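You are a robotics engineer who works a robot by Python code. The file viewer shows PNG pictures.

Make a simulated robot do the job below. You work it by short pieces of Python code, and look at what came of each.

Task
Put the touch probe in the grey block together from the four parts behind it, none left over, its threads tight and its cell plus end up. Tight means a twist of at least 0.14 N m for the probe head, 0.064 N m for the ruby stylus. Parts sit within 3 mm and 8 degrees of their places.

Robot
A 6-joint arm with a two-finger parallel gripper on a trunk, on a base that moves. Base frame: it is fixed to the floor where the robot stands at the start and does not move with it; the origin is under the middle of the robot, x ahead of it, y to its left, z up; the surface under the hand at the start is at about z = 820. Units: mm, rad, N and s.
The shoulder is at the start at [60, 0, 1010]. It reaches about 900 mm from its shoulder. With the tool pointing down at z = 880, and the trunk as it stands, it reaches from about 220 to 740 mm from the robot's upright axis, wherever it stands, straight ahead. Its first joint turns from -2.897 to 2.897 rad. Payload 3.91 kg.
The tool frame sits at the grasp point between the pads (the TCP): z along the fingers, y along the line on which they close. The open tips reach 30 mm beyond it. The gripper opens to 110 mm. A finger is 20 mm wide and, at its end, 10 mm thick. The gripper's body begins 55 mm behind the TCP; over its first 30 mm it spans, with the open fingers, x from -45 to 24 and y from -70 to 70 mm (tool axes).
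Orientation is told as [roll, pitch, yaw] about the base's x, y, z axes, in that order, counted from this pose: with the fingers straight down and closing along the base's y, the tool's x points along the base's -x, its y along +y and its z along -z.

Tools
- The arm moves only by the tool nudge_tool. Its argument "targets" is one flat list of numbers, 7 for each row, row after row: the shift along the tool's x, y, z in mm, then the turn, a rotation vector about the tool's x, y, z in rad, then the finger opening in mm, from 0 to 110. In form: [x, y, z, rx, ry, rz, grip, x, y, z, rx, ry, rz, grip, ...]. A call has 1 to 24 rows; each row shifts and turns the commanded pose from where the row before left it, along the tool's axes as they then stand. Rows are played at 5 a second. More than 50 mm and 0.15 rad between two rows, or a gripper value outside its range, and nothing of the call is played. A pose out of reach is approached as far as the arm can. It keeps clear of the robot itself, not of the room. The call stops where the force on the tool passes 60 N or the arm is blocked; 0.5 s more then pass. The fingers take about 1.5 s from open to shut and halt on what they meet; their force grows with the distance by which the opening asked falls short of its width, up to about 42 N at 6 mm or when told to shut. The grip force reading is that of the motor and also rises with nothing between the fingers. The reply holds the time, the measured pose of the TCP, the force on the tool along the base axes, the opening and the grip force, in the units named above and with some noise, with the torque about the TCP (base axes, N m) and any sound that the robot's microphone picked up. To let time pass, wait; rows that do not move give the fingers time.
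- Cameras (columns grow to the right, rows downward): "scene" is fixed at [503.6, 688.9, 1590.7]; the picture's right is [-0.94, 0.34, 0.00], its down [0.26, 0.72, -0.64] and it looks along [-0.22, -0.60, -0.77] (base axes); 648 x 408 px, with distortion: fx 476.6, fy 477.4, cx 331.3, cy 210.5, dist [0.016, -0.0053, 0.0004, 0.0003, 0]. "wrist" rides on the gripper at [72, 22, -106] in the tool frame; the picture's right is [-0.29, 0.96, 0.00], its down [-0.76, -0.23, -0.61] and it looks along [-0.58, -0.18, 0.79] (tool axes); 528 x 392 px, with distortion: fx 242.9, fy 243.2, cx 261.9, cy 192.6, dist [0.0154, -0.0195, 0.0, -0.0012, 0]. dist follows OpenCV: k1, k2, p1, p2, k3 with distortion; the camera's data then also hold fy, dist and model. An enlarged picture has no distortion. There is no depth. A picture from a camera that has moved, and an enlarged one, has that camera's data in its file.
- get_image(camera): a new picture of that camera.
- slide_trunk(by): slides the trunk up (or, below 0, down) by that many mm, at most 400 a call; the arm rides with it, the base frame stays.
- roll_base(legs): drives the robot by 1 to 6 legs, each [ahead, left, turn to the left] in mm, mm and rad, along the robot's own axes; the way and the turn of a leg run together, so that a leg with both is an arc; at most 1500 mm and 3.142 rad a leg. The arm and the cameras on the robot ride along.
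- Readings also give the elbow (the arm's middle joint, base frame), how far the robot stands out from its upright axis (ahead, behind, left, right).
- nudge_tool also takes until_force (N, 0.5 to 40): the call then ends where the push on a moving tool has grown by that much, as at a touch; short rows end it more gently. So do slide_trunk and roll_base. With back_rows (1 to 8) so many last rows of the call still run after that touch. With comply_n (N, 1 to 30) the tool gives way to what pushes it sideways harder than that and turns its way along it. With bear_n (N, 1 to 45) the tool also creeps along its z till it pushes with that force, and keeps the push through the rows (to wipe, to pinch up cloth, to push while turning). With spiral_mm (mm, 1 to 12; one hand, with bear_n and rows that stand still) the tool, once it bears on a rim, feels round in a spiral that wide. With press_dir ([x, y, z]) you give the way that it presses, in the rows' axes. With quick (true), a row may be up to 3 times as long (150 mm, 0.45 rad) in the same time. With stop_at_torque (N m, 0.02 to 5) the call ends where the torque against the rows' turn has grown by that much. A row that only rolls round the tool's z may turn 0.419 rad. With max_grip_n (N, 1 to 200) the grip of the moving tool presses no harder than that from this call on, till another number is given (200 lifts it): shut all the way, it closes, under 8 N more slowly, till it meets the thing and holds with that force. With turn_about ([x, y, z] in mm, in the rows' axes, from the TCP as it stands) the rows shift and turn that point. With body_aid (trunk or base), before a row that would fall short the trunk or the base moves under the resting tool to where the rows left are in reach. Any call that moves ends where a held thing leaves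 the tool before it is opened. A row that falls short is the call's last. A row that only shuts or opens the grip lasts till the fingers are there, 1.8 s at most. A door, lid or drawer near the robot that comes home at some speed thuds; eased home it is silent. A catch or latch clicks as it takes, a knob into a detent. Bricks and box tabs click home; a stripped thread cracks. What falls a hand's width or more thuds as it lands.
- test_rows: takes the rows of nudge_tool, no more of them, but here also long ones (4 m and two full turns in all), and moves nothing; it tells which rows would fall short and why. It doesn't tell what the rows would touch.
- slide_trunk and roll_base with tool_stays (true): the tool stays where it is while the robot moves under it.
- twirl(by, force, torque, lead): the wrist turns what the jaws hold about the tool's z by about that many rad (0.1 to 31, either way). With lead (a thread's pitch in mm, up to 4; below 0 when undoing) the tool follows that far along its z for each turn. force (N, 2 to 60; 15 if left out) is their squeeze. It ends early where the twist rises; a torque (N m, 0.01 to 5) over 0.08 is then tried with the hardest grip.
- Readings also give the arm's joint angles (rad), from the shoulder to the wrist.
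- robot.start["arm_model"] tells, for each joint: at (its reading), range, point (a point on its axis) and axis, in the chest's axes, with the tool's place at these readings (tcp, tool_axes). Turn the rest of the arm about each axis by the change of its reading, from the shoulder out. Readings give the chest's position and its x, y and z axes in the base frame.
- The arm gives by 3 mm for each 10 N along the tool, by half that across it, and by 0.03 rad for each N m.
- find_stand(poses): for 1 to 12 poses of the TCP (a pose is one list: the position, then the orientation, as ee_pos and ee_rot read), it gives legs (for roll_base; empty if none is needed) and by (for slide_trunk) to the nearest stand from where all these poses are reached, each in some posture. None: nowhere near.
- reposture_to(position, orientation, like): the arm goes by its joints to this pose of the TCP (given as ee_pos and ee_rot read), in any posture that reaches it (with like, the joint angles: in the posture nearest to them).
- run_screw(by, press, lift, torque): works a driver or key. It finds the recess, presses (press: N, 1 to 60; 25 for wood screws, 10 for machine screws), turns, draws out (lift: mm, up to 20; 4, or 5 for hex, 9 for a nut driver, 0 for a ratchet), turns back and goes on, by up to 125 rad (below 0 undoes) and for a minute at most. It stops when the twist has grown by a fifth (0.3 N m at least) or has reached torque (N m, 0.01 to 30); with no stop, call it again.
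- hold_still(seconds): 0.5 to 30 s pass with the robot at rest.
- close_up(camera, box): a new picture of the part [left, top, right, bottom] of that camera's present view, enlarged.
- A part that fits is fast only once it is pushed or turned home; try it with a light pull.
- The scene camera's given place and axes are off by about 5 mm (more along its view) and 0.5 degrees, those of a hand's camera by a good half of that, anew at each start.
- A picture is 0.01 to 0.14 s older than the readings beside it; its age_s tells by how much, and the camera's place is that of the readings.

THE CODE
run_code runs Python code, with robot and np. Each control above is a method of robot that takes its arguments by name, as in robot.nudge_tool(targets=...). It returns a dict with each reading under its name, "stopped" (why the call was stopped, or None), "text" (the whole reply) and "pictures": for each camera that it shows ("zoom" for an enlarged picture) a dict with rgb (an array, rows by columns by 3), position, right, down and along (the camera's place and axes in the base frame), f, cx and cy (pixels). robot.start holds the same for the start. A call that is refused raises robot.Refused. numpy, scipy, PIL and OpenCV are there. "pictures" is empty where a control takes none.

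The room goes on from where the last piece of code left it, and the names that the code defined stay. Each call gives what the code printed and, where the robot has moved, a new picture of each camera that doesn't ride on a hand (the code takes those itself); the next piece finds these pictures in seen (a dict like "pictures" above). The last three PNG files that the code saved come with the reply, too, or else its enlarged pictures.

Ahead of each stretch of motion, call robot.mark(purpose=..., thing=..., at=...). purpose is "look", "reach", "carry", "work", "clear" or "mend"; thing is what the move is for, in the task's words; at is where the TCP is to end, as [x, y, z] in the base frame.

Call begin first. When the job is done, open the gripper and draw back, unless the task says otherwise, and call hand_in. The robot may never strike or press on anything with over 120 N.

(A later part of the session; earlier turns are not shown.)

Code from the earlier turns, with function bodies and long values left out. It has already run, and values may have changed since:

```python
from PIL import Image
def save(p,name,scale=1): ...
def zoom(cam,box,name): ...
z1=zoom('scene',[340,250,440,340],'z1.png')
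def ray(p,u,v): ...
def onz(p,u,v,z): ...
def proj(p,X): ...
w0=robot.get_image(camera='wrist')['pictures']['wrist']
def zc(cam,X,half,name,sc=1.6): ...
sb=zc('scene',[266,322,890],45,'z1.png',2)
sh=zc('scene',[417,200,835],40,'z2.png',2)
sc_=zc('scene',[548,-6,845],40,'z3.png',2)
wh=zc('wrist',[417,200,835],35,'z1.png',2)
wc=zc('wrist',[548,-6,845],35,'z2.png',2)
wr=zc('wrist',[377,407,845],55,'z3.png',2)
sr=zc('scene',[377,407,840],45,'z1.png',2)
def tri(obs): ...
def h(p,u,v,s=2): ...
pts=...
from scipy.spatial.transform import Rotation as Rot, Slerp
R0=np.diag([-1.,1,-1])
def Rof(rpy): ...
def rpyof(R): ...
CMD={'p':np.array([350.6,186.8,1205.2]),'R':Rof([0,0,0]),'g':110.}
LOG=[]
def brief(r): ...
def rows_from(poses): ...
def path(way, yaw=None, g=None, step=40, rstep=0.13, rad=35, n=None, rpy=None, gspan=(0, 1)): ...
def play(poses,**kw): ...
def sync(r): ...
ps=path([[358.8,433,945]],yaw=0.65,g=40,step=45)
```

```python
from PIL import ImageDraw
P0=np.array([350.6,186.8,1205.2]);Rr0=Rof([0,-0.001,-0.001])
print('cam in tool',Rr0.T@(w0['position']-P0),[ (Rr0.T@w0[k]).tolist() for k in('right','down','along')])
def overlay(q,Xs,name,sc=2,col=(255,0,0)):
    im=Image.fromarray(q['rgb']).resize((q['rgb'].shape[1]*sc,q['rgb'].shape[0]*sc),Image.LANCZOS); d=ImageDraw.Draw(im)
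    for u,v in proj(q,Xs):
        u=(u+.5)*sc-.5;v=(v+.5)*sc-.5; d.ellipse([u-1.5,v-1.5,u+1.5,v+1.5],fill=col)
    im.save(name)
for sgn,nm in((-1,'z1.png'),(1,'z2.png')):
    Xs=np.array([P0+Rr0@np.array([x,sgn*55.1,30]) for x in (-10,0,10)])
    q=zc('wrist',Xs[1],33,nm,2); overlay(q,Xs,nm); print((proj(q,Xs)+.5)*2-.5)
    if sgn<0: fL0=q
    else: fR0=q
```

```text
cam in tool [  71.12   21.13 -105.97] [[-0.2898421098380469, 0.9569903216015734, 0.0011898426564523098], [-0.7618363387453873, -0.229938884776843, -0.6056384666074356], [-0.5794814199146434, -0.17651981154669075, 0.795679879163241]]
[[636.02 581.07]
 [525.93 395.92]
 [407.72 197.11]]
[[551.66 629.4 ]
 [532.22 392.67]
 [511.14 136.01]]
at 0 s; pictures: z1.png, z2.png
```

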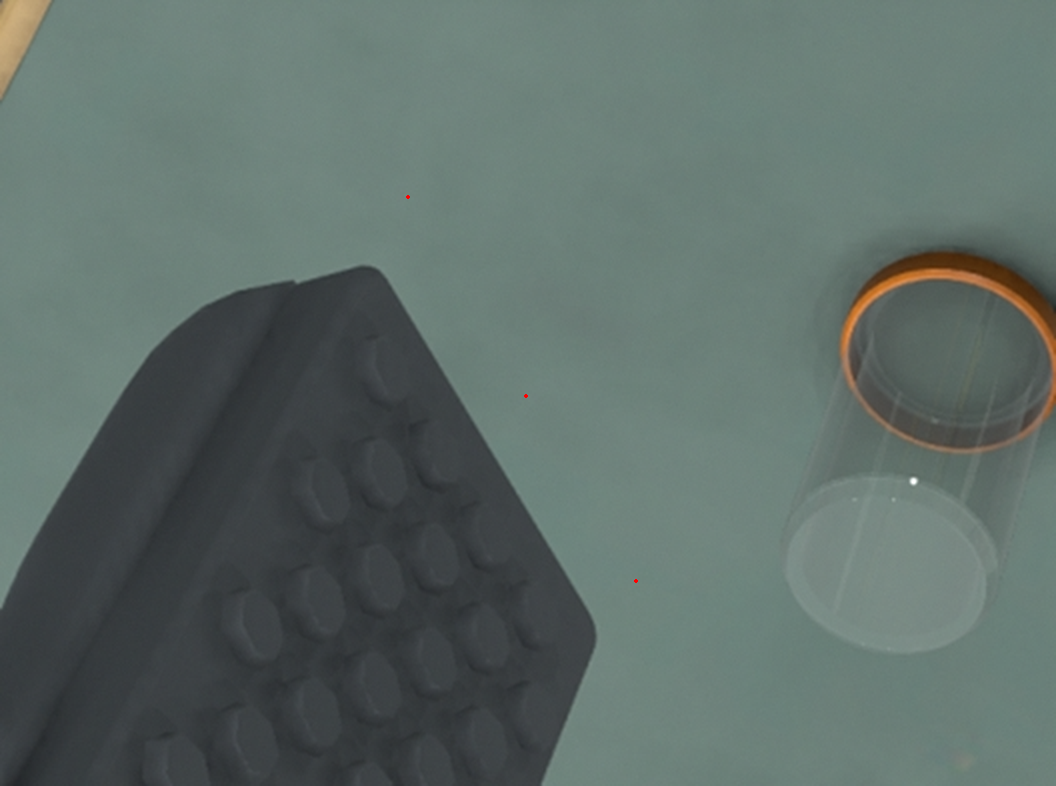

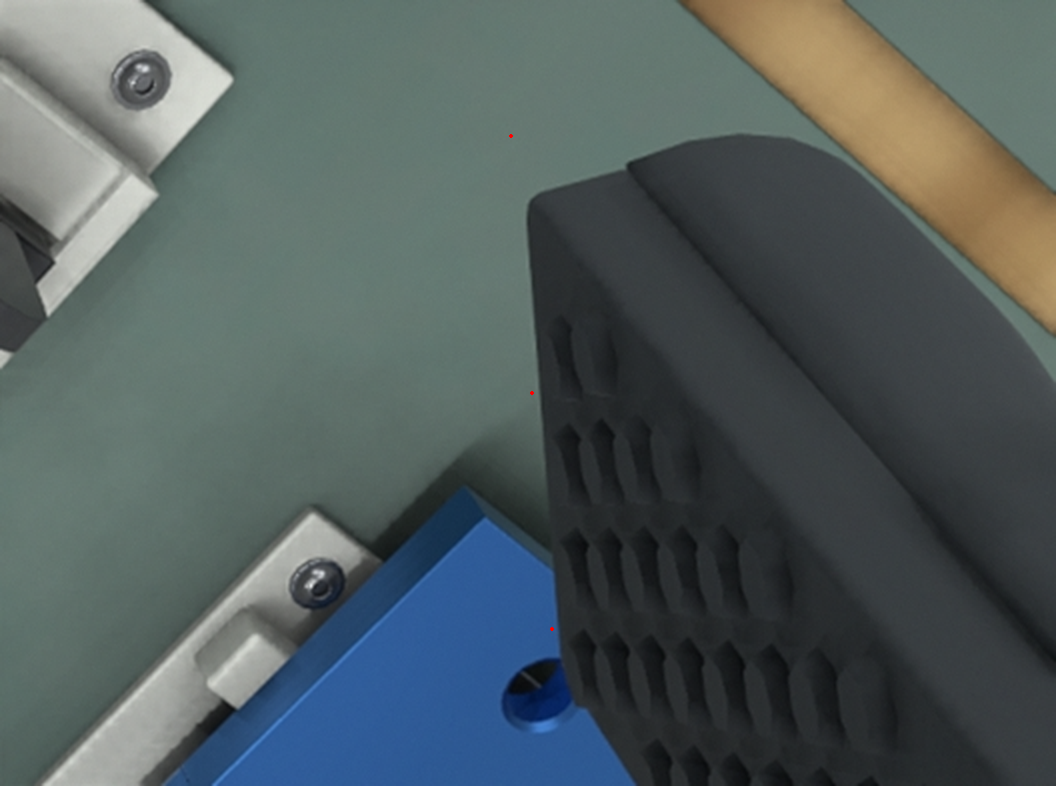

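```python
robot.mark(purpose='reach',thing='cell',at=[358.8,433,870])
r=play(path([[358.8,433,925]],yaw=0.65,g=36,step=45))
w1=robot.get_image(camera='wrist')['pictures']['wrist']; save(w1,'w.png',2); r1=r
def camtool(w,r):
    R=Rof(r['ee_rot']); return R.T@(w['position']-np.array(r['ee_pos'])),[np.round(R.T@w[k],4).tolist() for k in('right','down','along')]
print(camtool(w1,r))
wr1=zc('wrist',[358.8,433,845],36,'z1.png',2)
ws1=zc('wrist',[395,386,855],50,'z2.png',2)
```

```text
{'t': 3.3, 'stopped': None, 'ee_pos': [359.3, 431.7, 928.0], 'ee_rot': [0.0, 0.003, 0.652], 'force': [-1.2, -0.7, 0.6], 'ft_torque': [0.01, -0.01, -0.03], 'width': 36.3, 'finger_force': 0.0}
   joint angles: [-0.963, 0.757, 0.0, 1.222, 0.002, 1.162, 0.311]
   joints allow a turn about the tool's z of: [2.618, -3.316]
   cmd [358.8 433.  925. ] err [ 0.5 -1.3  3. ]
(array([  71.53,   21.91, -105.89]), [[-0.29, 0.957, 0.0014], [-0.7605, -0.2297, -0.6074], [-0.5809, -0.1772, 0.7944]])
at 3 s; pictures: scene, w.png, z1.png, z2.png
```

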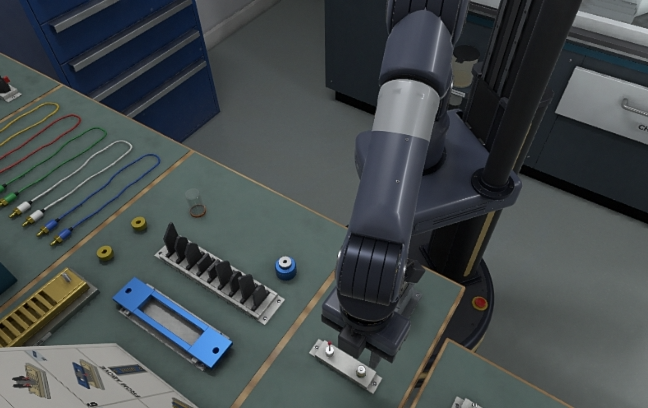

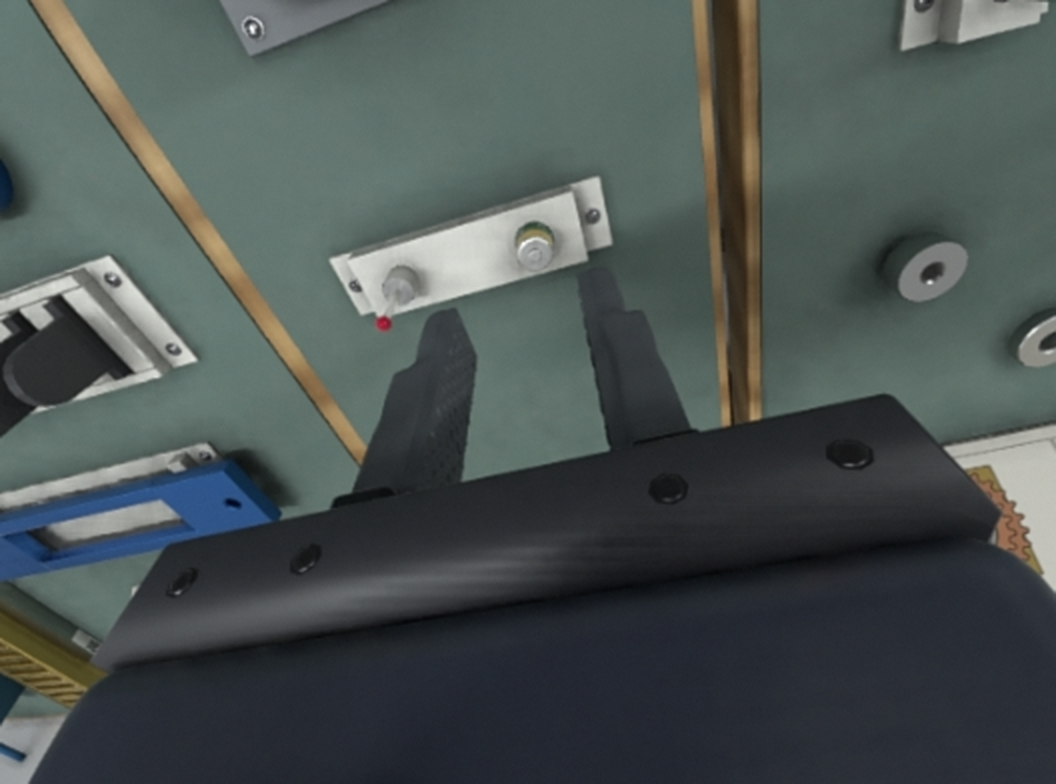

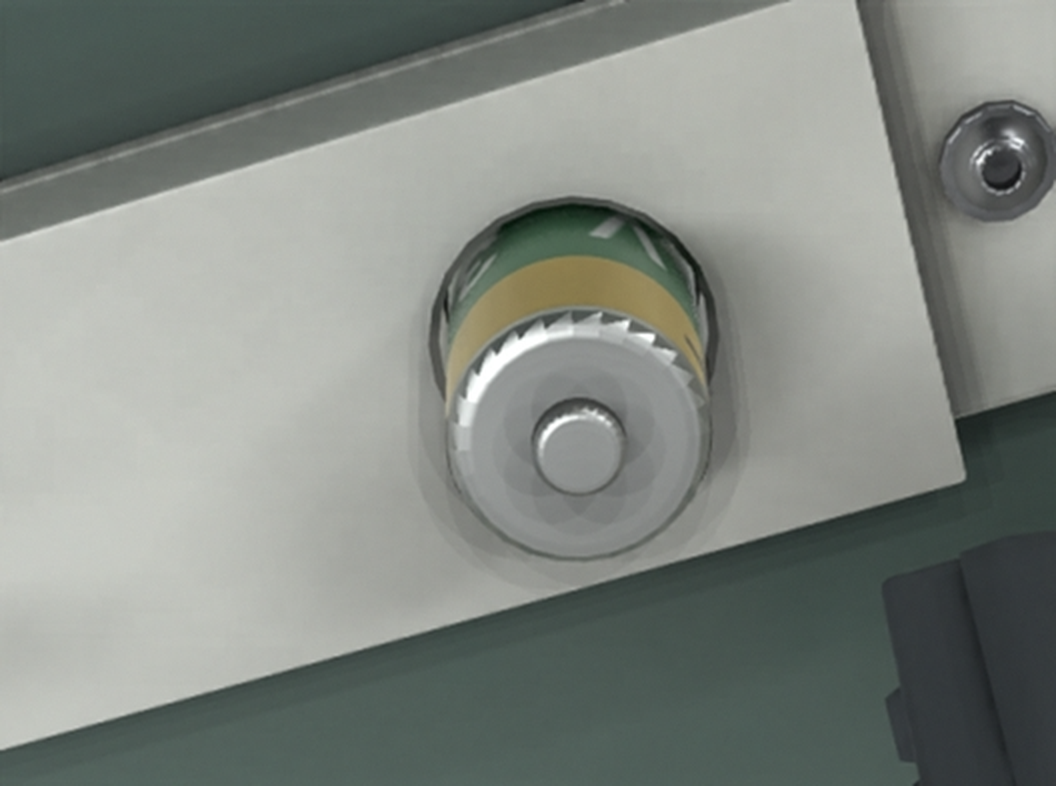

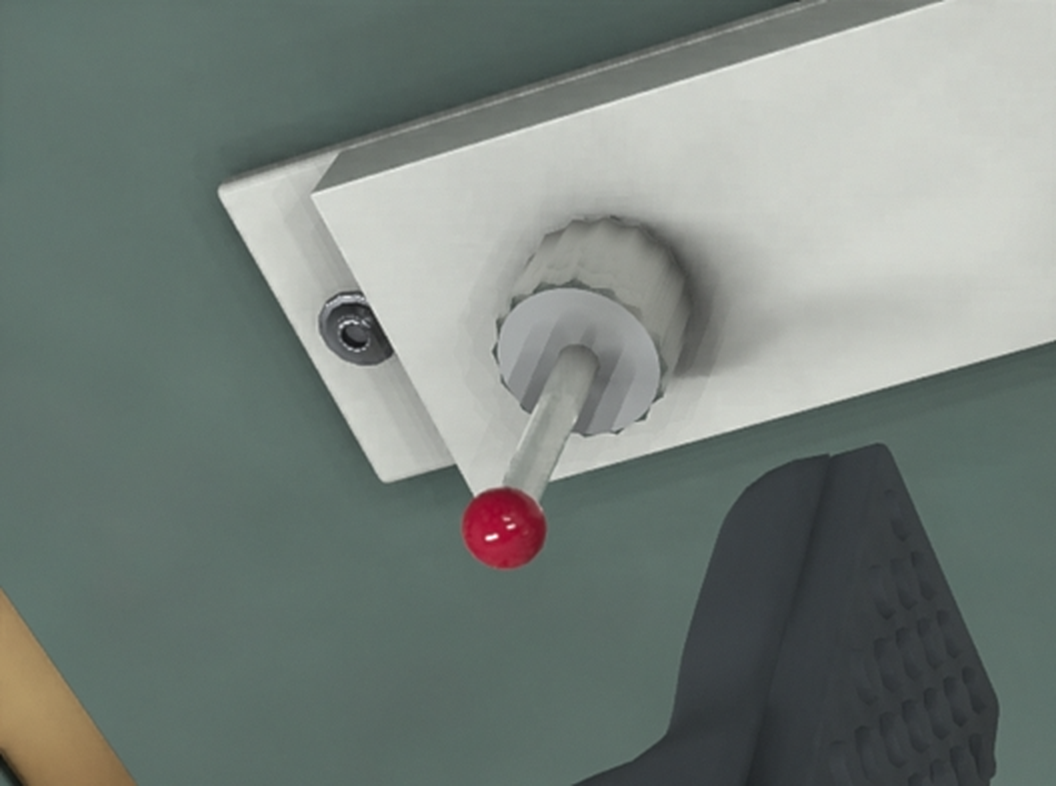

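```python
def cam(): 
    return robot.get_image(camera='wrist')['pictures']['wrist']
print(w1['position'],wr1['position'],ws1['position'])
w=cam(); print(w['position'],w['along'],w['right'])
def zb(camn,u,v,half,name,sc=2):
    W,H=(528,392) if camn=='wrist' else (648,408)
    hh=half*H/W
    box=[int(round(b)) for b in (max(0,u-half),max(0,v-hh),min(W,u+half),min(H,v+hh))]
    q=robot.close_up(camera=camn,box=box)['pictures']['zoom']; save(q,name,sc); return q
wa1=zb('wrist',285,112,44,'z1.png')
wb1=zb('wrist',130,32,42,'z2.png')
wf1=zb('wrist',262,160,60,'z3.png')
print(wa1['position'],wb1['position'],wf1['position'])
```

```text
[ 289.4  405.9 1034.1] [ 289.4  405.9 1034.1] [ 289.4  405.9 1034.1]
[ 289.4  405.9 1034.1] [ 0.57  0.21 -0.8 ] [-0.35  0.94 -0.  ]
[ 289.4  405.9 1034.1] [ 289.4  405.9 1034.1] [ 289.4  405.9 1034.1]
at 3 s; pictures: z1.png, z2.png, z3.png
```

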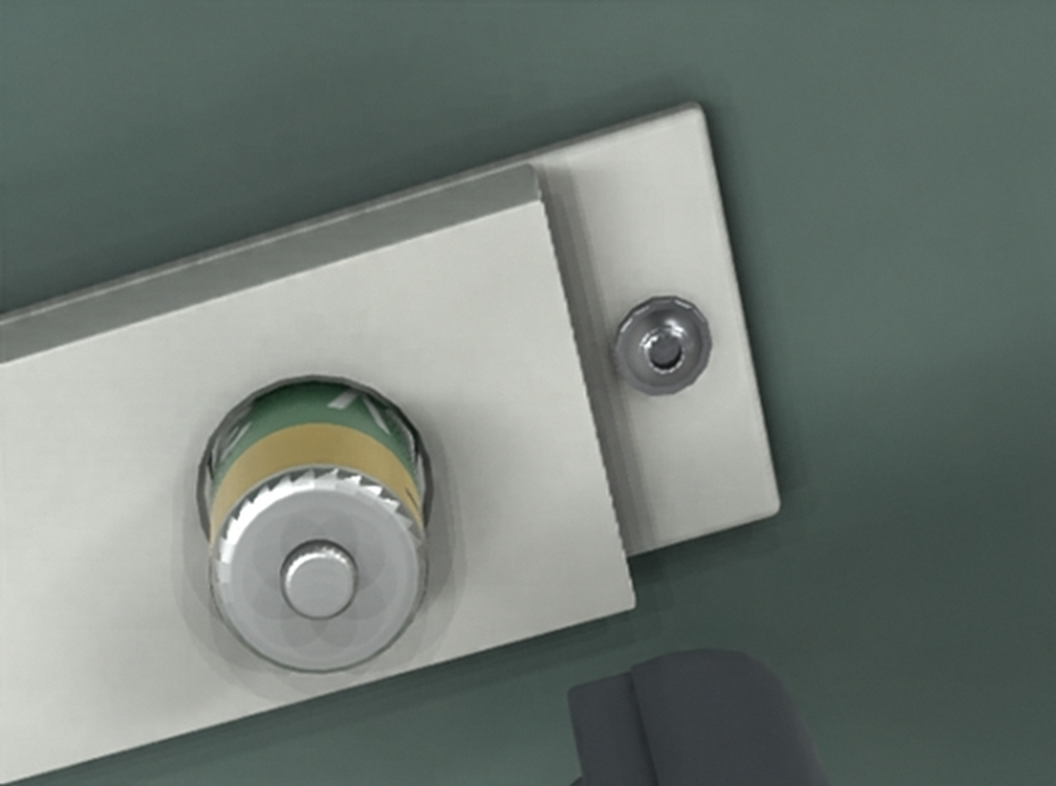

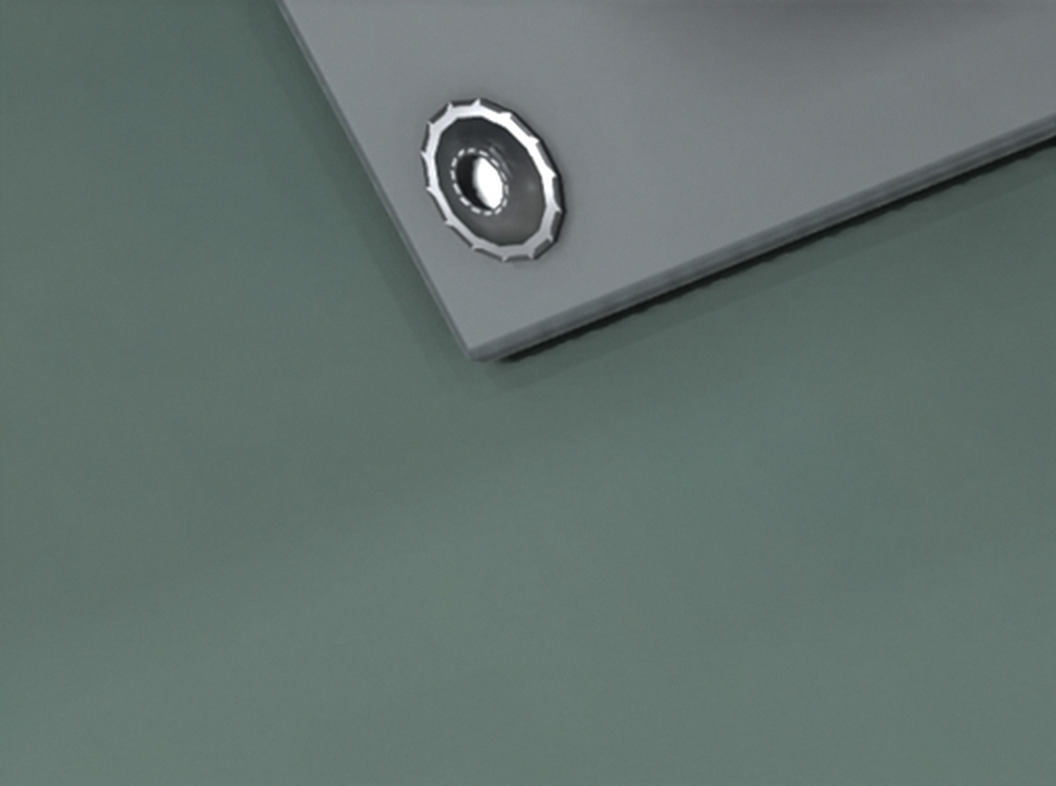

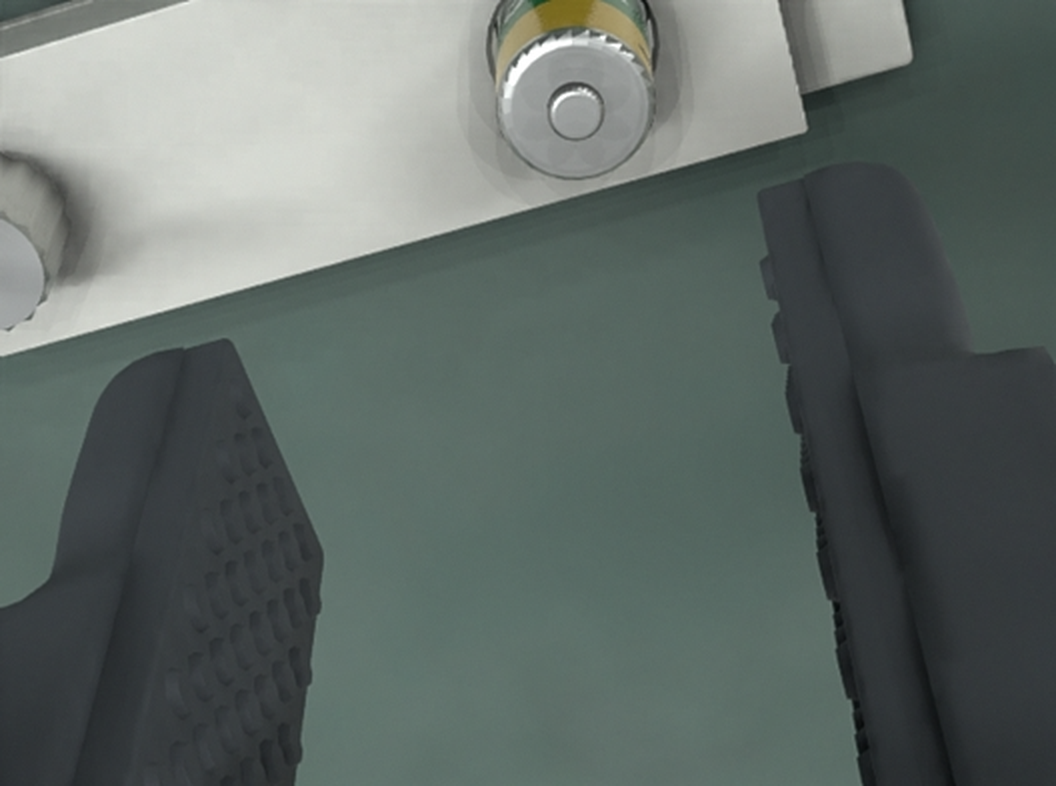

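```python
from scipy.optimize import least_squares
# nominal camera in tool
Cn=np.array([[-0.2899,0.957,0.0012],[-0.7612,-0.2298,-0.6065],[-0.5802,-0.1769,0.795]]).T
U,_,Vt=np.linalg.svd(Cn);Cn=U@Vt
cn=np.array([71.6,21.7,-106.])
def camR(p):
    M=np.array([p['right'],p['down'],p['along']]).T; U,_,Vt=np.linalg.svd(M); return U@Vt
def toolof(p):
    R=camR(p)@Cn.T; return p['position']-R@cn,R
def isw(p): return abs(p['position'][2]-1590.7)>0.5
CAL={'w':np.zeros(6),'s':np.zeros(6)}
def fix(p,cal=None):
    cal=cal or CAL; q=dict(p)
    if isw(p):
        t,R=toolof(p); d=cal['w']; M=R@Rot.from_rotvec(d[3:]).as_matrix()@Cn; q['position']=t+R@(cn+d[:3])
    else:
        d=cal['s']; M=Rot.from_rotvec(d[3:]).as_matrix()@camR(p); q['position']=p['position']+d[:3]
    q['right'],q['down'],q['along']=M.T; return q
OBS={
'rackA':[h(sr,352,113),h(wr,240,559),h(ws1,312,194)],
'rackB':[h(sr,211,319),h(wr,341,663)],
'rackC':[h(sr,964,792),h(wr,829,127),h(wa1,636,606)],
'rackD':[h(sr,1097,568),h(wa1,541,200)],
'plateA':[h(sr,270,96),h(wr,171,609),h(ws1,218,188)],
'plateB':[h(sr,128,296),h(wr,272,710),h(ws1,384,484)],
'plateC':[h(sr,1183,657),h(wa1,701,103)],
'plateD':[h(wr,864,55),h(wa1,780,512)],
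'ruby':[h(sr,425,156),h(wr,470,546),h(ws1,504,528)],
'collar':[h(sr,426,256),h(wr,408,523),h(ws1,579,361)],
'nub':[h(sr,883,525),h(wr,722,185),h(wr1,580,452)],
'screwA':[h(sr,238,212),h(wr,248,633),h(ws1,354,334)],
'screwB':[h(sr,1074,733),h(wr,789,22),h(wa1,665,351)],
'bscrew':[h(sb,128,779),h(wb1,480,181)],
'headtop':pts['headtop'],'headshoulder':pts['headshoulder'],'captop':pts['captop'],'capring':pts['capring']}
FOBS=[(h(fL0,374,262),1,-1,110.1),(h(fL0,600,630),-1,-1,110.1),(h(fR0,526,197),1,1,110.1),
      (h(wf1,231,337),1,-1,36.1),(h(wf1,325,555),-1,-1,36.1),(h(wf1,757,191),1,1,36.1)]
def ba(verbose=True):
    names=list(OBS); X0=np.array([tri(OBS[k])[0] for k in names])
    poses=sorted({tuple(o[0]['position']) for k in names for o in OBS[k] if isw(o[0])})
    def res(x,sp=False):
        cal={'w':x[:6],'s':x[6:12]}; fg=x[12:15]; PP=x[15:15+6*len(poses)].reshape(-1,6); X=x[15+6*len(poses):].reshape(-1,3)
        out=[]
        for k,Xk in zip(names,X):
            for p,u,v in OBS[k]:
                q=fix(p,cal)
                if isw(p):
                    d=PP[poses.index(tuple(p['position']))]; q['position']=q['position']+d[:3]
                    M=Rot.from_rotvec(d[3:]).as_matrix()
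                    for kk in('right','down','along'): q[kk]=M@q[kk]
                out+=list((proj(q,Xk)[0]-[u,v])/0.8)
        n1=len(out)
        for (p,u,v),sx,sy,wd in FOBS:
            t,R=toolof(p); Xf=t+R@np.array([sx*fg[0],sy*(wd/2+fg[1]),fg[2]])
            out+=list((proj(fix(p,cal),Xf)[0]-[u,v])/1.5)
        n2=len(out)
        out+=list(x[:3]/2)+list(x[3:6]/0.004)+list(x[6:9]/5)+list(x[9:12]/0.007)+[(fg[0]-10)/.5,(fg[1]-.5)/.7,(fg[2]-30)/.7]
        out+=list((PP[:,:3]/0.25).ravel())+list((PP[:,3:]/0.0006).ravel())
        if sp: return np.array(out[:n1]),np.array(out[n1:n2])
        return np.array(out)
    x0=np.r_[CAL['w'],CAL['s'],10,.5,30,np.zeros(6*len(poses)),X0.ravel()]
    s=least_squares(res,x0,x_scale='jac'); x=s.x
    sd=np.sqrt(np.diag(np.linalg.inv(s.jac.T@s.jac)))
    CAL['w'],CAL['s']=x[:6],x[6:12]
    X=dict(zip(names,x[15+6*len(poses):].reshape(-1,3)))
    a,b=res(x,True)
    print('rms',a.std(),abs(a).max(),b)
    print('w',x[:3],x[3:6]*1000,'sd',sd[:3],sd[3:6]*1000); print('s',x[6:9],x[9:12]*1000); print('fing',x[12:15],sd[12:15])
    print(x[15:15+6*len(poses)].reshape(-1,6)*[1,1,1,1e3,1e3,1e3])
    if verbose:
        for k,e in zip(names,sd[15+6*len(poses):].reshape(-1,3)): print(k,X[k],e)
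    return X
X=ba()
print(toolof(w1)[0],rpyof(toolof(w1)[1])*1000,toolof(w0)[0],rpyof(toolof(w0)[1])*1000)
```

```text
rms 0.35548199455998775 1.3679870654027582 [ 0.34  0.   -0.04  0.19  0.15 -0.2  -0.3  -0.05 -0.09 -0.17 -0.49  0.17]
w [1.61 0.32 1.46] [-0.81 -3.34 -0.64] sd [0.37 0.26 0.79] [1.24 1.72 1.32]
s [-0.36  3.43  0.37] [ 1.34  0.62 -2.78]
fing [ 9.74  1.05 29.83] [0.09 0.18 0.66]
[[ 0.04 -0.01 -0.02 -0.05 -0.16 -0.06]
 [-0.04  0.    0.01  0.03  0.09  0.02]]
rackA [394.25 363.56 832.91] [0.54 0.34 1.06]
rackB [417.88 381.51 832.74] [0.58 0.39 1.11]
rackC [357.61 460.94 832.37] [0.51 0.41 1.12]
rackD [333.99 442.95 832.36] [0.46 0.38 1.14]
plateA [401.44 354.01 823.51] [0.55 0.36 1.07]
plateB [425.11 371.9  823.85] [0.59 0.37 1.06]
plateC [326.61 452.45 822.37] [0.46 0.4  1.17]
plateD [350.46 470.48 822.91] [0.6  0.6  1.61]
ruby [394.02 388.19 872.14] [0.52 0.32 1.01]
collar [394.03 388.23 845.89] [0.53 0.34 1.04]
nub [357.77 436.05 849.06] [0.49 0.35 1.08]
screwA [409.84 367.33 825.54] [0.57 0.36 1.06]
screwB [342.08 456.84 824.97] [0.49 0.4  1.15]
bscrew [324.61 319.3  826.28] [0.46 0.44 1.27]
headtop [414.71 204.75 856.77] [0.6  0.38 1.12]
headshoulder [414.59 204.71 846.11] [0.61 0.38 1.14]
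captop [545.05   0.71 880.56] [0.97 0.75 1.53]
capring [544.82   1.32 828.38] [1.02 0.8  1.66]
[359.34 431.92 927.97] [ -0.43   2.   651.9 ] [ 350.98  186.27 1205.09] [ 0.36  0.   -0.91]
at 3 s; pictures: none, as the robot has not moved
```

```python
q=fix(z1)
c=[onz(q,u/1.6,v/1.6,823) for u,v in((210,432),(571,636),(757,321))]; print(c,(c[0]+c[2])/2)
B=(c[0]+c[2])/2
q=fix(sb)
def zat(q,u,v,xy):
    o,d=ray(q,u,v); t=((xy-o[:2])@d[:2])/(d[:2]@d[:2]); return o+t*d
for n,u,v in(('brass',673,291),('dark top',668,319),('steelA',366,478),('steelB',738,682),('steelC',933,372),('steel mid',(366+933)/2,(478+372)/2)):
    _,u,v=h(sb,u,v); print(n,zat(q,u,v,B[:2]))
im=sb['rgb'][100:200,280:400].astype(float)
Image.fromarray(np.clip((im/255)**0.5*255*1.5,0,255).astype('uint8')).resize((1080,900),Image.BICUBIC).save('z1.png')
```

```text
[array([333.85, 318.59, 823.  ]), array([273.73, 397.14, 823.  ]), array([194.25, 336.92, 823.  ])] [264.05 327.76 823.  ]
brass [264.11 327.72 918.07]
dark top [264.1  327.72 912.06]
steelA [292.33 312.08 868.15]
steelB [250.8  337.18 834.99]
steelC [239.73 346.28 915.21]
steel mid [264.05 327.76 888.68]
at 3 s; pictures: z1.png
```

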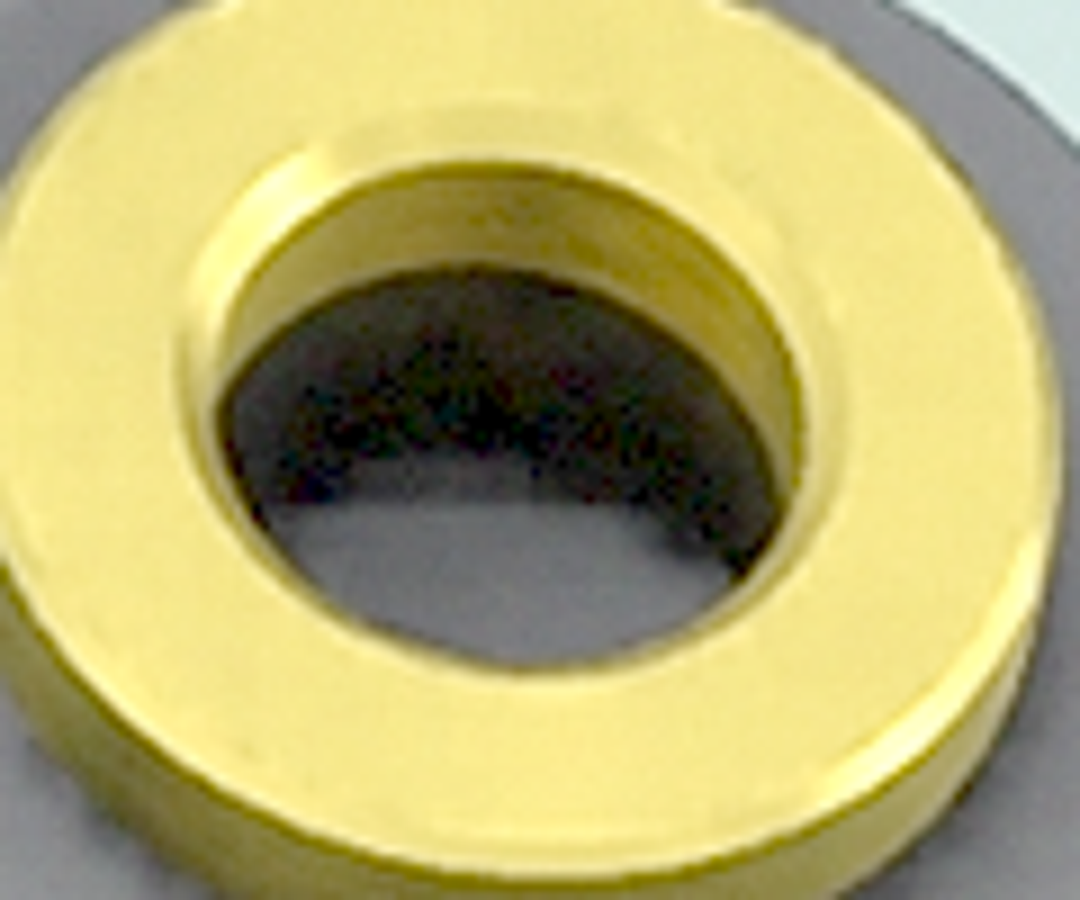

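```python
def now():
    t,R=toolof(cam()); return t,R
def resync():
    t,R=now(); CMD['p']=t; CMD['R']=R
resync()
r=play(path([[357.8,436.0,869.8]],yaw=0.65,g=24,step=20))
t,R=now(); print(t,rpyof(R))
wr2=zc('wrist',[357.8,436,848],50,'z1.png',2)
print(tri([(fix(p),u,v) for p,u,v in OBS['nub']]), (proj(fix(wr2),X['nub'])+.5)*2-.5)
```

```text
{'t': 4.5, 'stopped': None, 'ee_pos': [359.7, 434.7, 868.2], 'ee_rot': [0.0, 0.003, 0.652], 'force': [-0.3, 0.0, 1.3], 'ft_torque': [-0.02, 0.0, -0.03], 'width': 24.0, 'finger_force': 0.1}
   joint angles: [-0.965, 0.852, 0.0, 1.258, 0.002, 1.035, 0.312]
   joints allow a turn about the tool's z of: [2.618, -3.316]
   cmd [357.8 436.  869.8] err [ 1.9 -1.3 -1.6]
[359.99 434.75 868.61] [-0.    0.    0.65]
(array([357.77, 436.05, 849.16]), [0.09, 0.1, 0.02]) [[531.97 432.15]]
at 5 s; pictures: scene, z1.png
```

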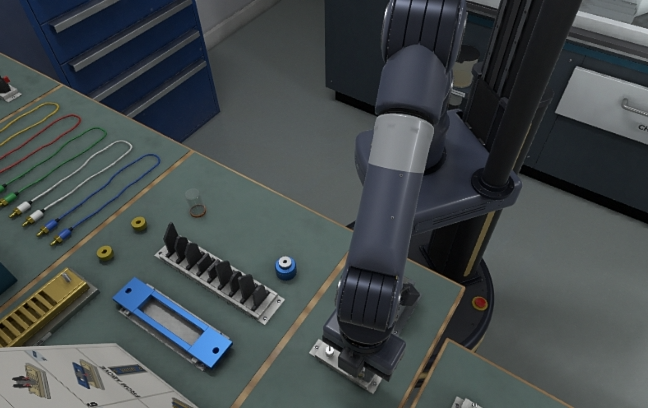

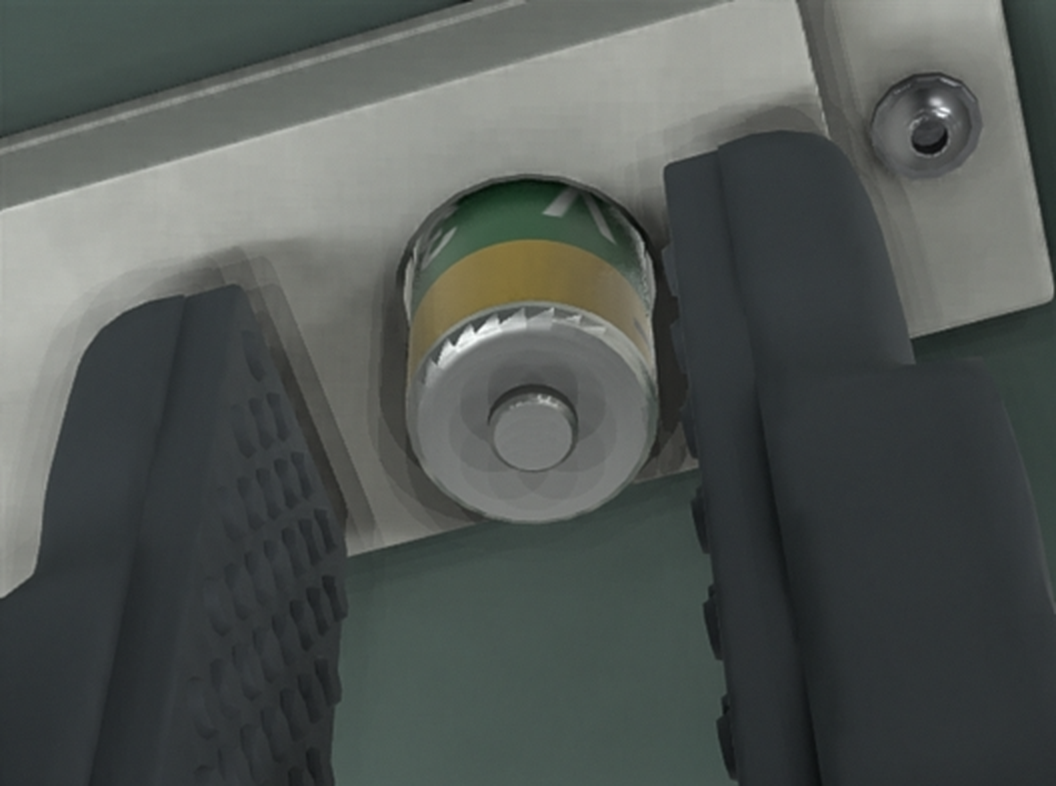

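```python
resync()
r=play([(np.array([357.8,436.0,869.6]),Rof([0,0,0.652]),20.)])
t,R=now(); print(t,rpyof(R)*1000)
```

```text
{'t': 5.2, 'stopped': None, 'ee_pos': [357.2, 436.3, 868.2], 'ee_rot': [0.005, -0.003, 0.652], 'force': [0.6, -0.7, 1.0], 'ft_torque': [0.04, 0.01, 0.01], 'width': 19.8, 'finger_force': 0.0}
   joint angles: [-0.97, 0.845, 0.0, 1.269, 0.003, 1.021, 0.316]
   joints allow a turn about the tool's z of: [2.618, -3.316]
   cmd [357.8 436.  869.6] err [-0.6  0.3 -1.4]
[358.31 435.22 869.45] [  4.37  -4.73 651.34]
at 5 s; pictures: scene
```

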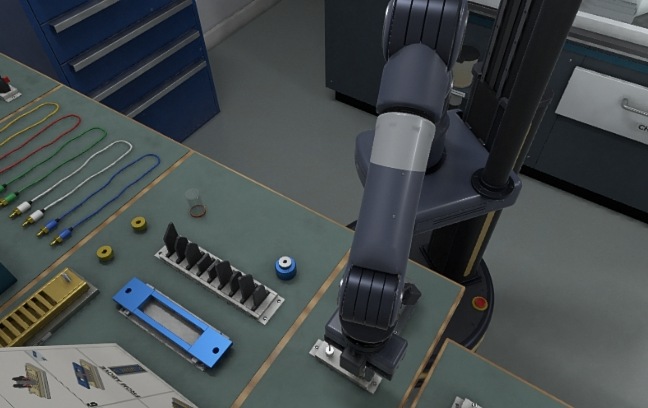

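```python
wr3=zc('wrist',[357.8,436,848],50,'z1.png',2)
print(toolof(wr3)[0],(proj(fix(wr3),X['nub'])+.5)*2-.5,(proj(fix(wr3),X['screwB'])+.5)*2-.5,(proj(fix(wr2),X['screwB'])+.5)*2-.5)
```

```text
[358.31 435.22 869.45] [[531.96 428.5 ]] [[928.26 122.3 ]] [[930.4 128.3]]
at 5 s; pictures: z1.png
```

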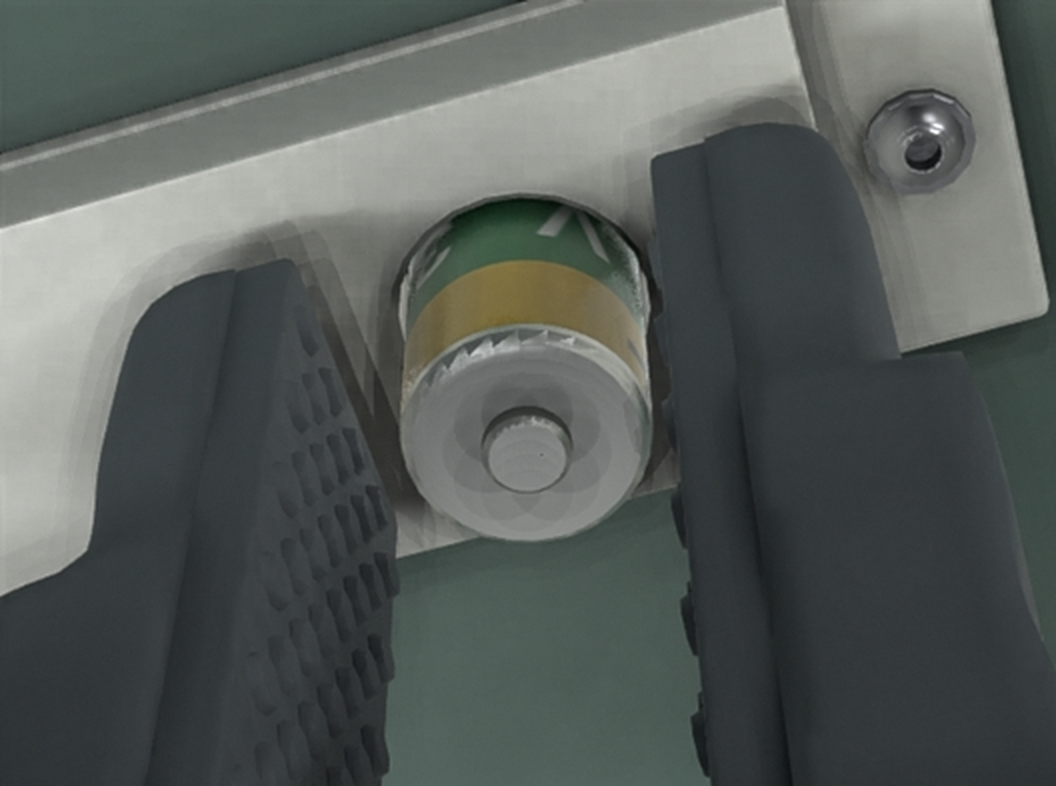

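```python
def tcam(p):
    q=dict(p); d=CAL['w']; M=Rot.from_rotvec(d[3:]).as_matrix()@Cn
    q['position']=cn+d[:3]; q['right'],q['down'],q['along']=M.T; return q
for q,u,v in((wr2,532,432),(wr3,527,453)):
    _,u,v=h(q,u,v)
    print([onz(tcam(q),u,v,z) for z in (19.3,20.3)])
print(camtool(wr3,r))
print(r['text'])
```

```text
[array([ 1.11,  2.43, 19.3 ]), array([ 0.52,  2.27, 20.3 ])]
[array([-0.8 ,  0.35, 19.3 ]), array([-1.4 ,  0.17, 20.3 ])]
(array([  71.53,   20.29, -107.11]), [[-0.2905, 0.9568, 0.0014], [-0.76, -0.23, -0.608], [-0.5814, -0.1778, 0.7939]])
t: 5.2
ee_pos: [357.2, 436.3, 868.2]
ee_rot: [0.005, -0.003, 0.652]
force: [0.6, -0.7, 1.0]
ft_torque: [0.04, 0.01, 0.01]
width: 19.8
finger_force: 0.0
joint angles: [-0.97, 0.845, 0.0, 1.269, 0.003, 1.021, 0.316]
elbow: [202.9, 206.9, 1271.1]
joints allow a turn about the tool's z of: [2.618, -3.316]
trunk travel left (down, up): [-450.0, 140.0]
robot x, y, heading: [1.0, -2.9, 0.001]
stands out: [412.0, 296.0, 494.0, 296.0]
chest position: [0.8, 1.6, 1009.3]
chest axes: [[1.0, 0.0, -0.0005], [0.0, 1.0, -0.0015], [0.0005, 0.0015, 1.0]]
at 5 s; pictures: none, as the robot has not moved
```

```python
r=play([(CMD['p'],CMD['R'],0.)],max_grip_n=22)
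wr4=zc('wrist',[357.8,436,848],50,'z1.png',2)
```

```text
{'t': 6.1, 'stopped': None, 'ee_pos': [356.9, 435.6, 869.6], 'ee_rot': [0.003, 0.001, 0.651], 'force': [1.2, -0.5, 0.2], 'ft_torque': [0.04, -0.01, 0.02], 'width': 13.3, 'finger_force': 19.4}
   mean force: [0.33, 0.18, -0.21]
   joint angles: [-0.97, 0.845, 0.0, 1.267, 0.003, 1.026, 0.318]
   joints allow a turn about the tool's z of: [2.618, -3.316]
   cmd [357.8 436.  869.6] err [-0.9 -0.4  0. ]
at 6 s; pictures: scene, z1.png
```

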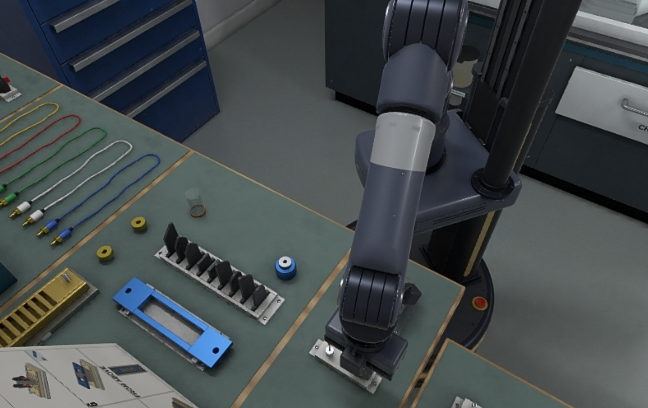

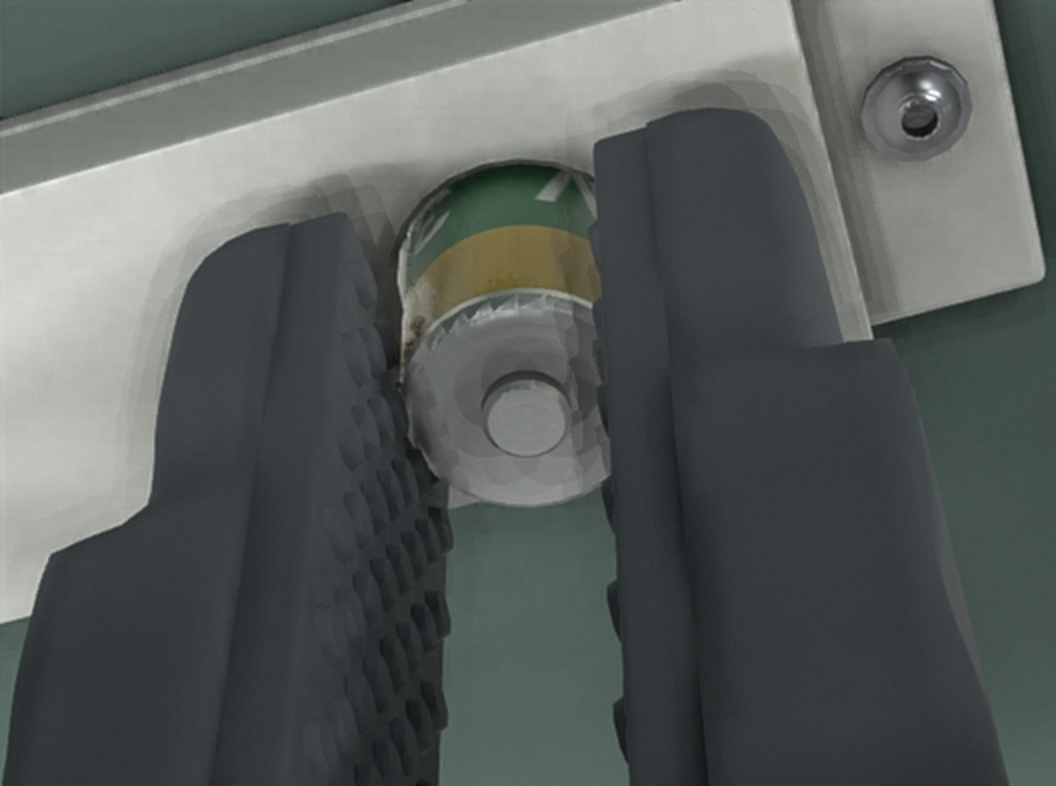

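```python
robot.mark(purpose='carry',thing='cell',at=[264.1,327.7,950])
ps=path([[357.8,436,985],[264.1,327.7,984]],yaw=0.652,step=24,rad=60)
for p in ps: print(p[0])
r=play(ps)
w2=cam(); save(w2,'w.png',2); print(toolof(w2)[0])
wb2=zc('wrist',[264.1,327.7,930],55,'z1.png',2)
sb2=zc('scene',[264.1,327.7,930],45,'z2.png',2)
```

```text
[357.8  436.   873.54]
[357.8  436.   885.35]
[357.8  436.   905.04]
[357.69 435.87 928.59]
[355.17 432.96 951.72]
[346.92 423.42 971.27]
[333.37 407.76 981.93]
[318.11 390.12 984.58]
[302.7  372.31 984.41]
[287.29 354.5  984.25]
[274.41 339.61 984.11]
[266.68 330.68 984.03]
[264.1 327.7 984. ]
{'t': 9.0, 'stopped': None, 'ee_pos': [262.3, 327.9, 981.8], 'ee_rot': [0.001, 0.0, 0.652], 'force': [0.1, 1.0, -0.1], 'ft_torque': [-0.06, 0.03, -0.06], 'width': 13.3, 'finger_force': 19.5}
   joint angles: [-1.016, 0.346, 0.0, 1.682, 0.002, 1.11, 0.361]
   joints allow a turn about the tool's z of: [2.618, -3.316]
   cmd [264.1 327.7 984. ] err [-1.8  0.2 -2.2]
[262.43 328.6  981.36]
at 9 s; pictures: scene, w.png, z1.png, z2.png
```

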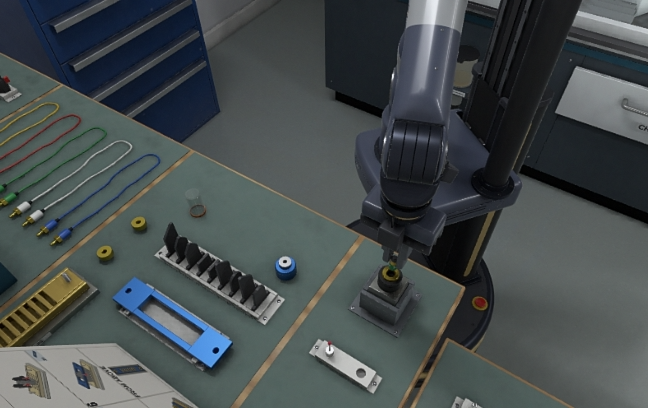

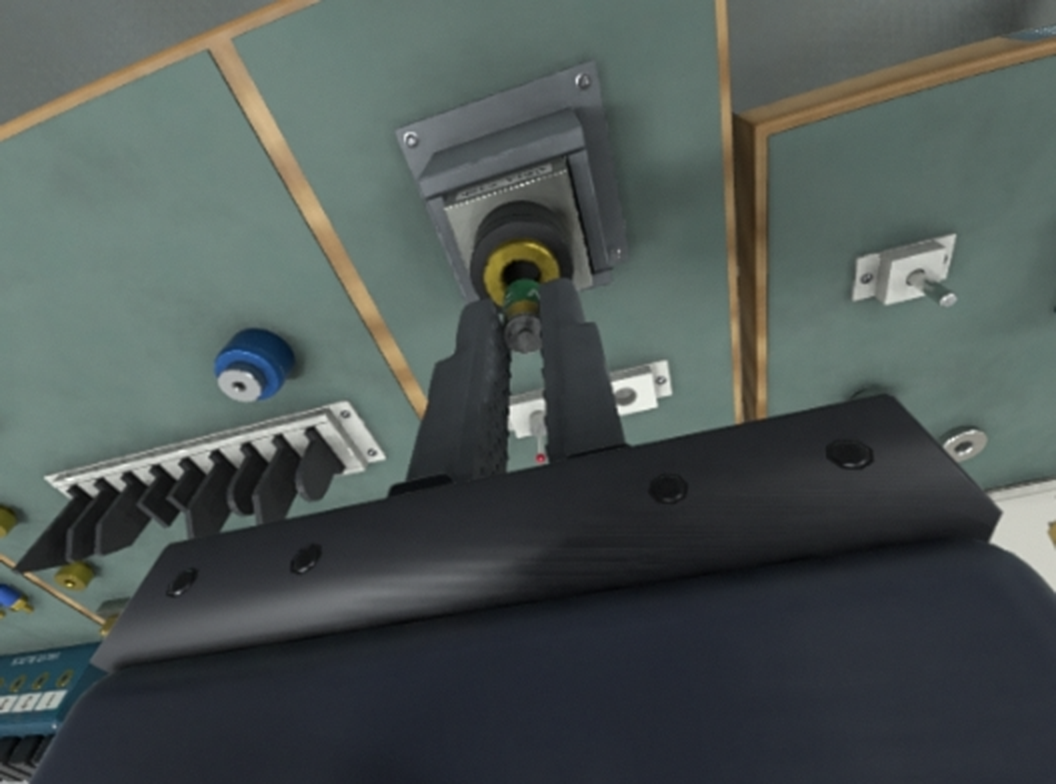

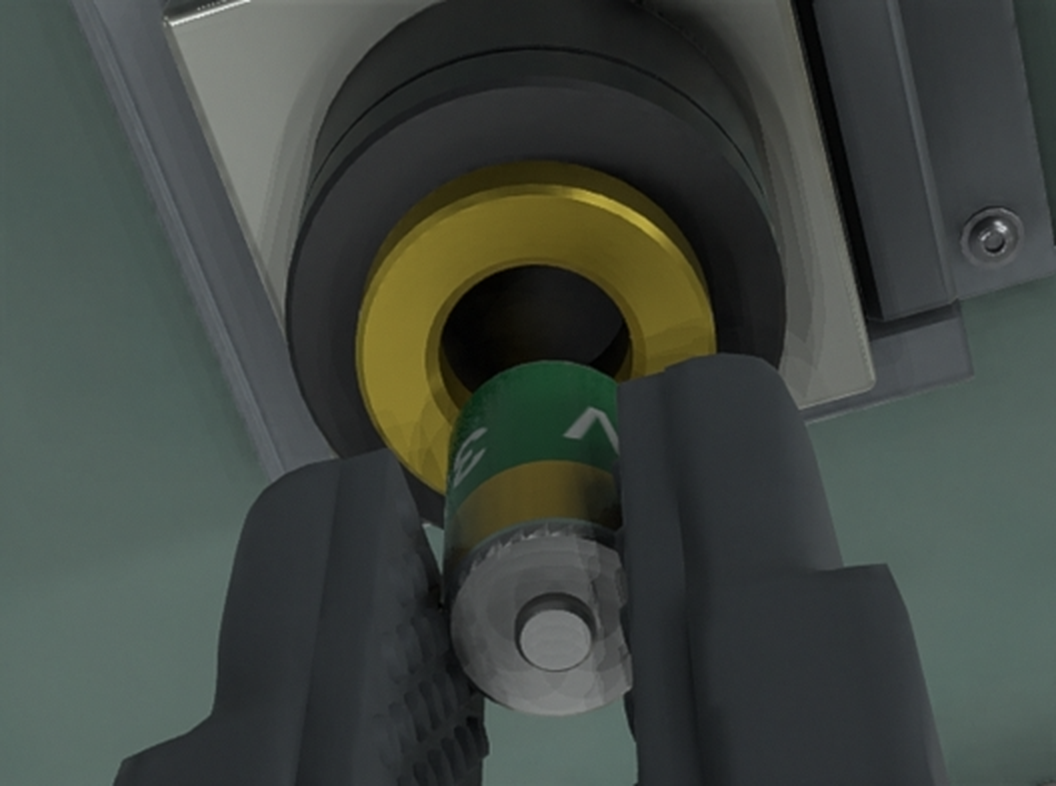

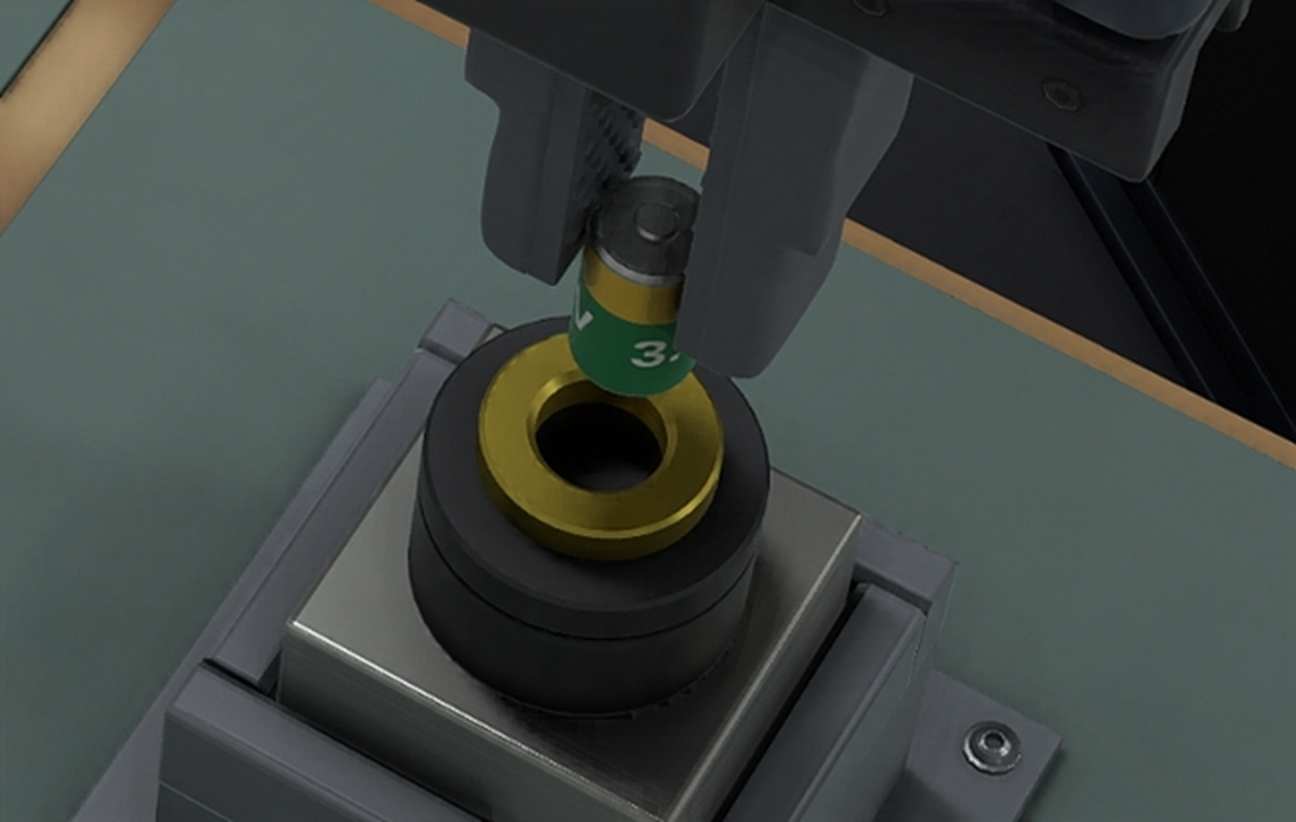

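```python
wl2=zb('wrist',250,78,66,'z1.png')
wh2=zc('wrist',[414.7,204.7,845],40,'z2.png',2)
ql=zb('wrist',252,90,40,'z3.png')
Image.fromarray(ql['rgb'][::-1,::-1]).resize((1056,786),Image.LANCZOS).save('z3.png')
```

```text
at 9 s; pictures: z1.png, z2.png, z3.png
```

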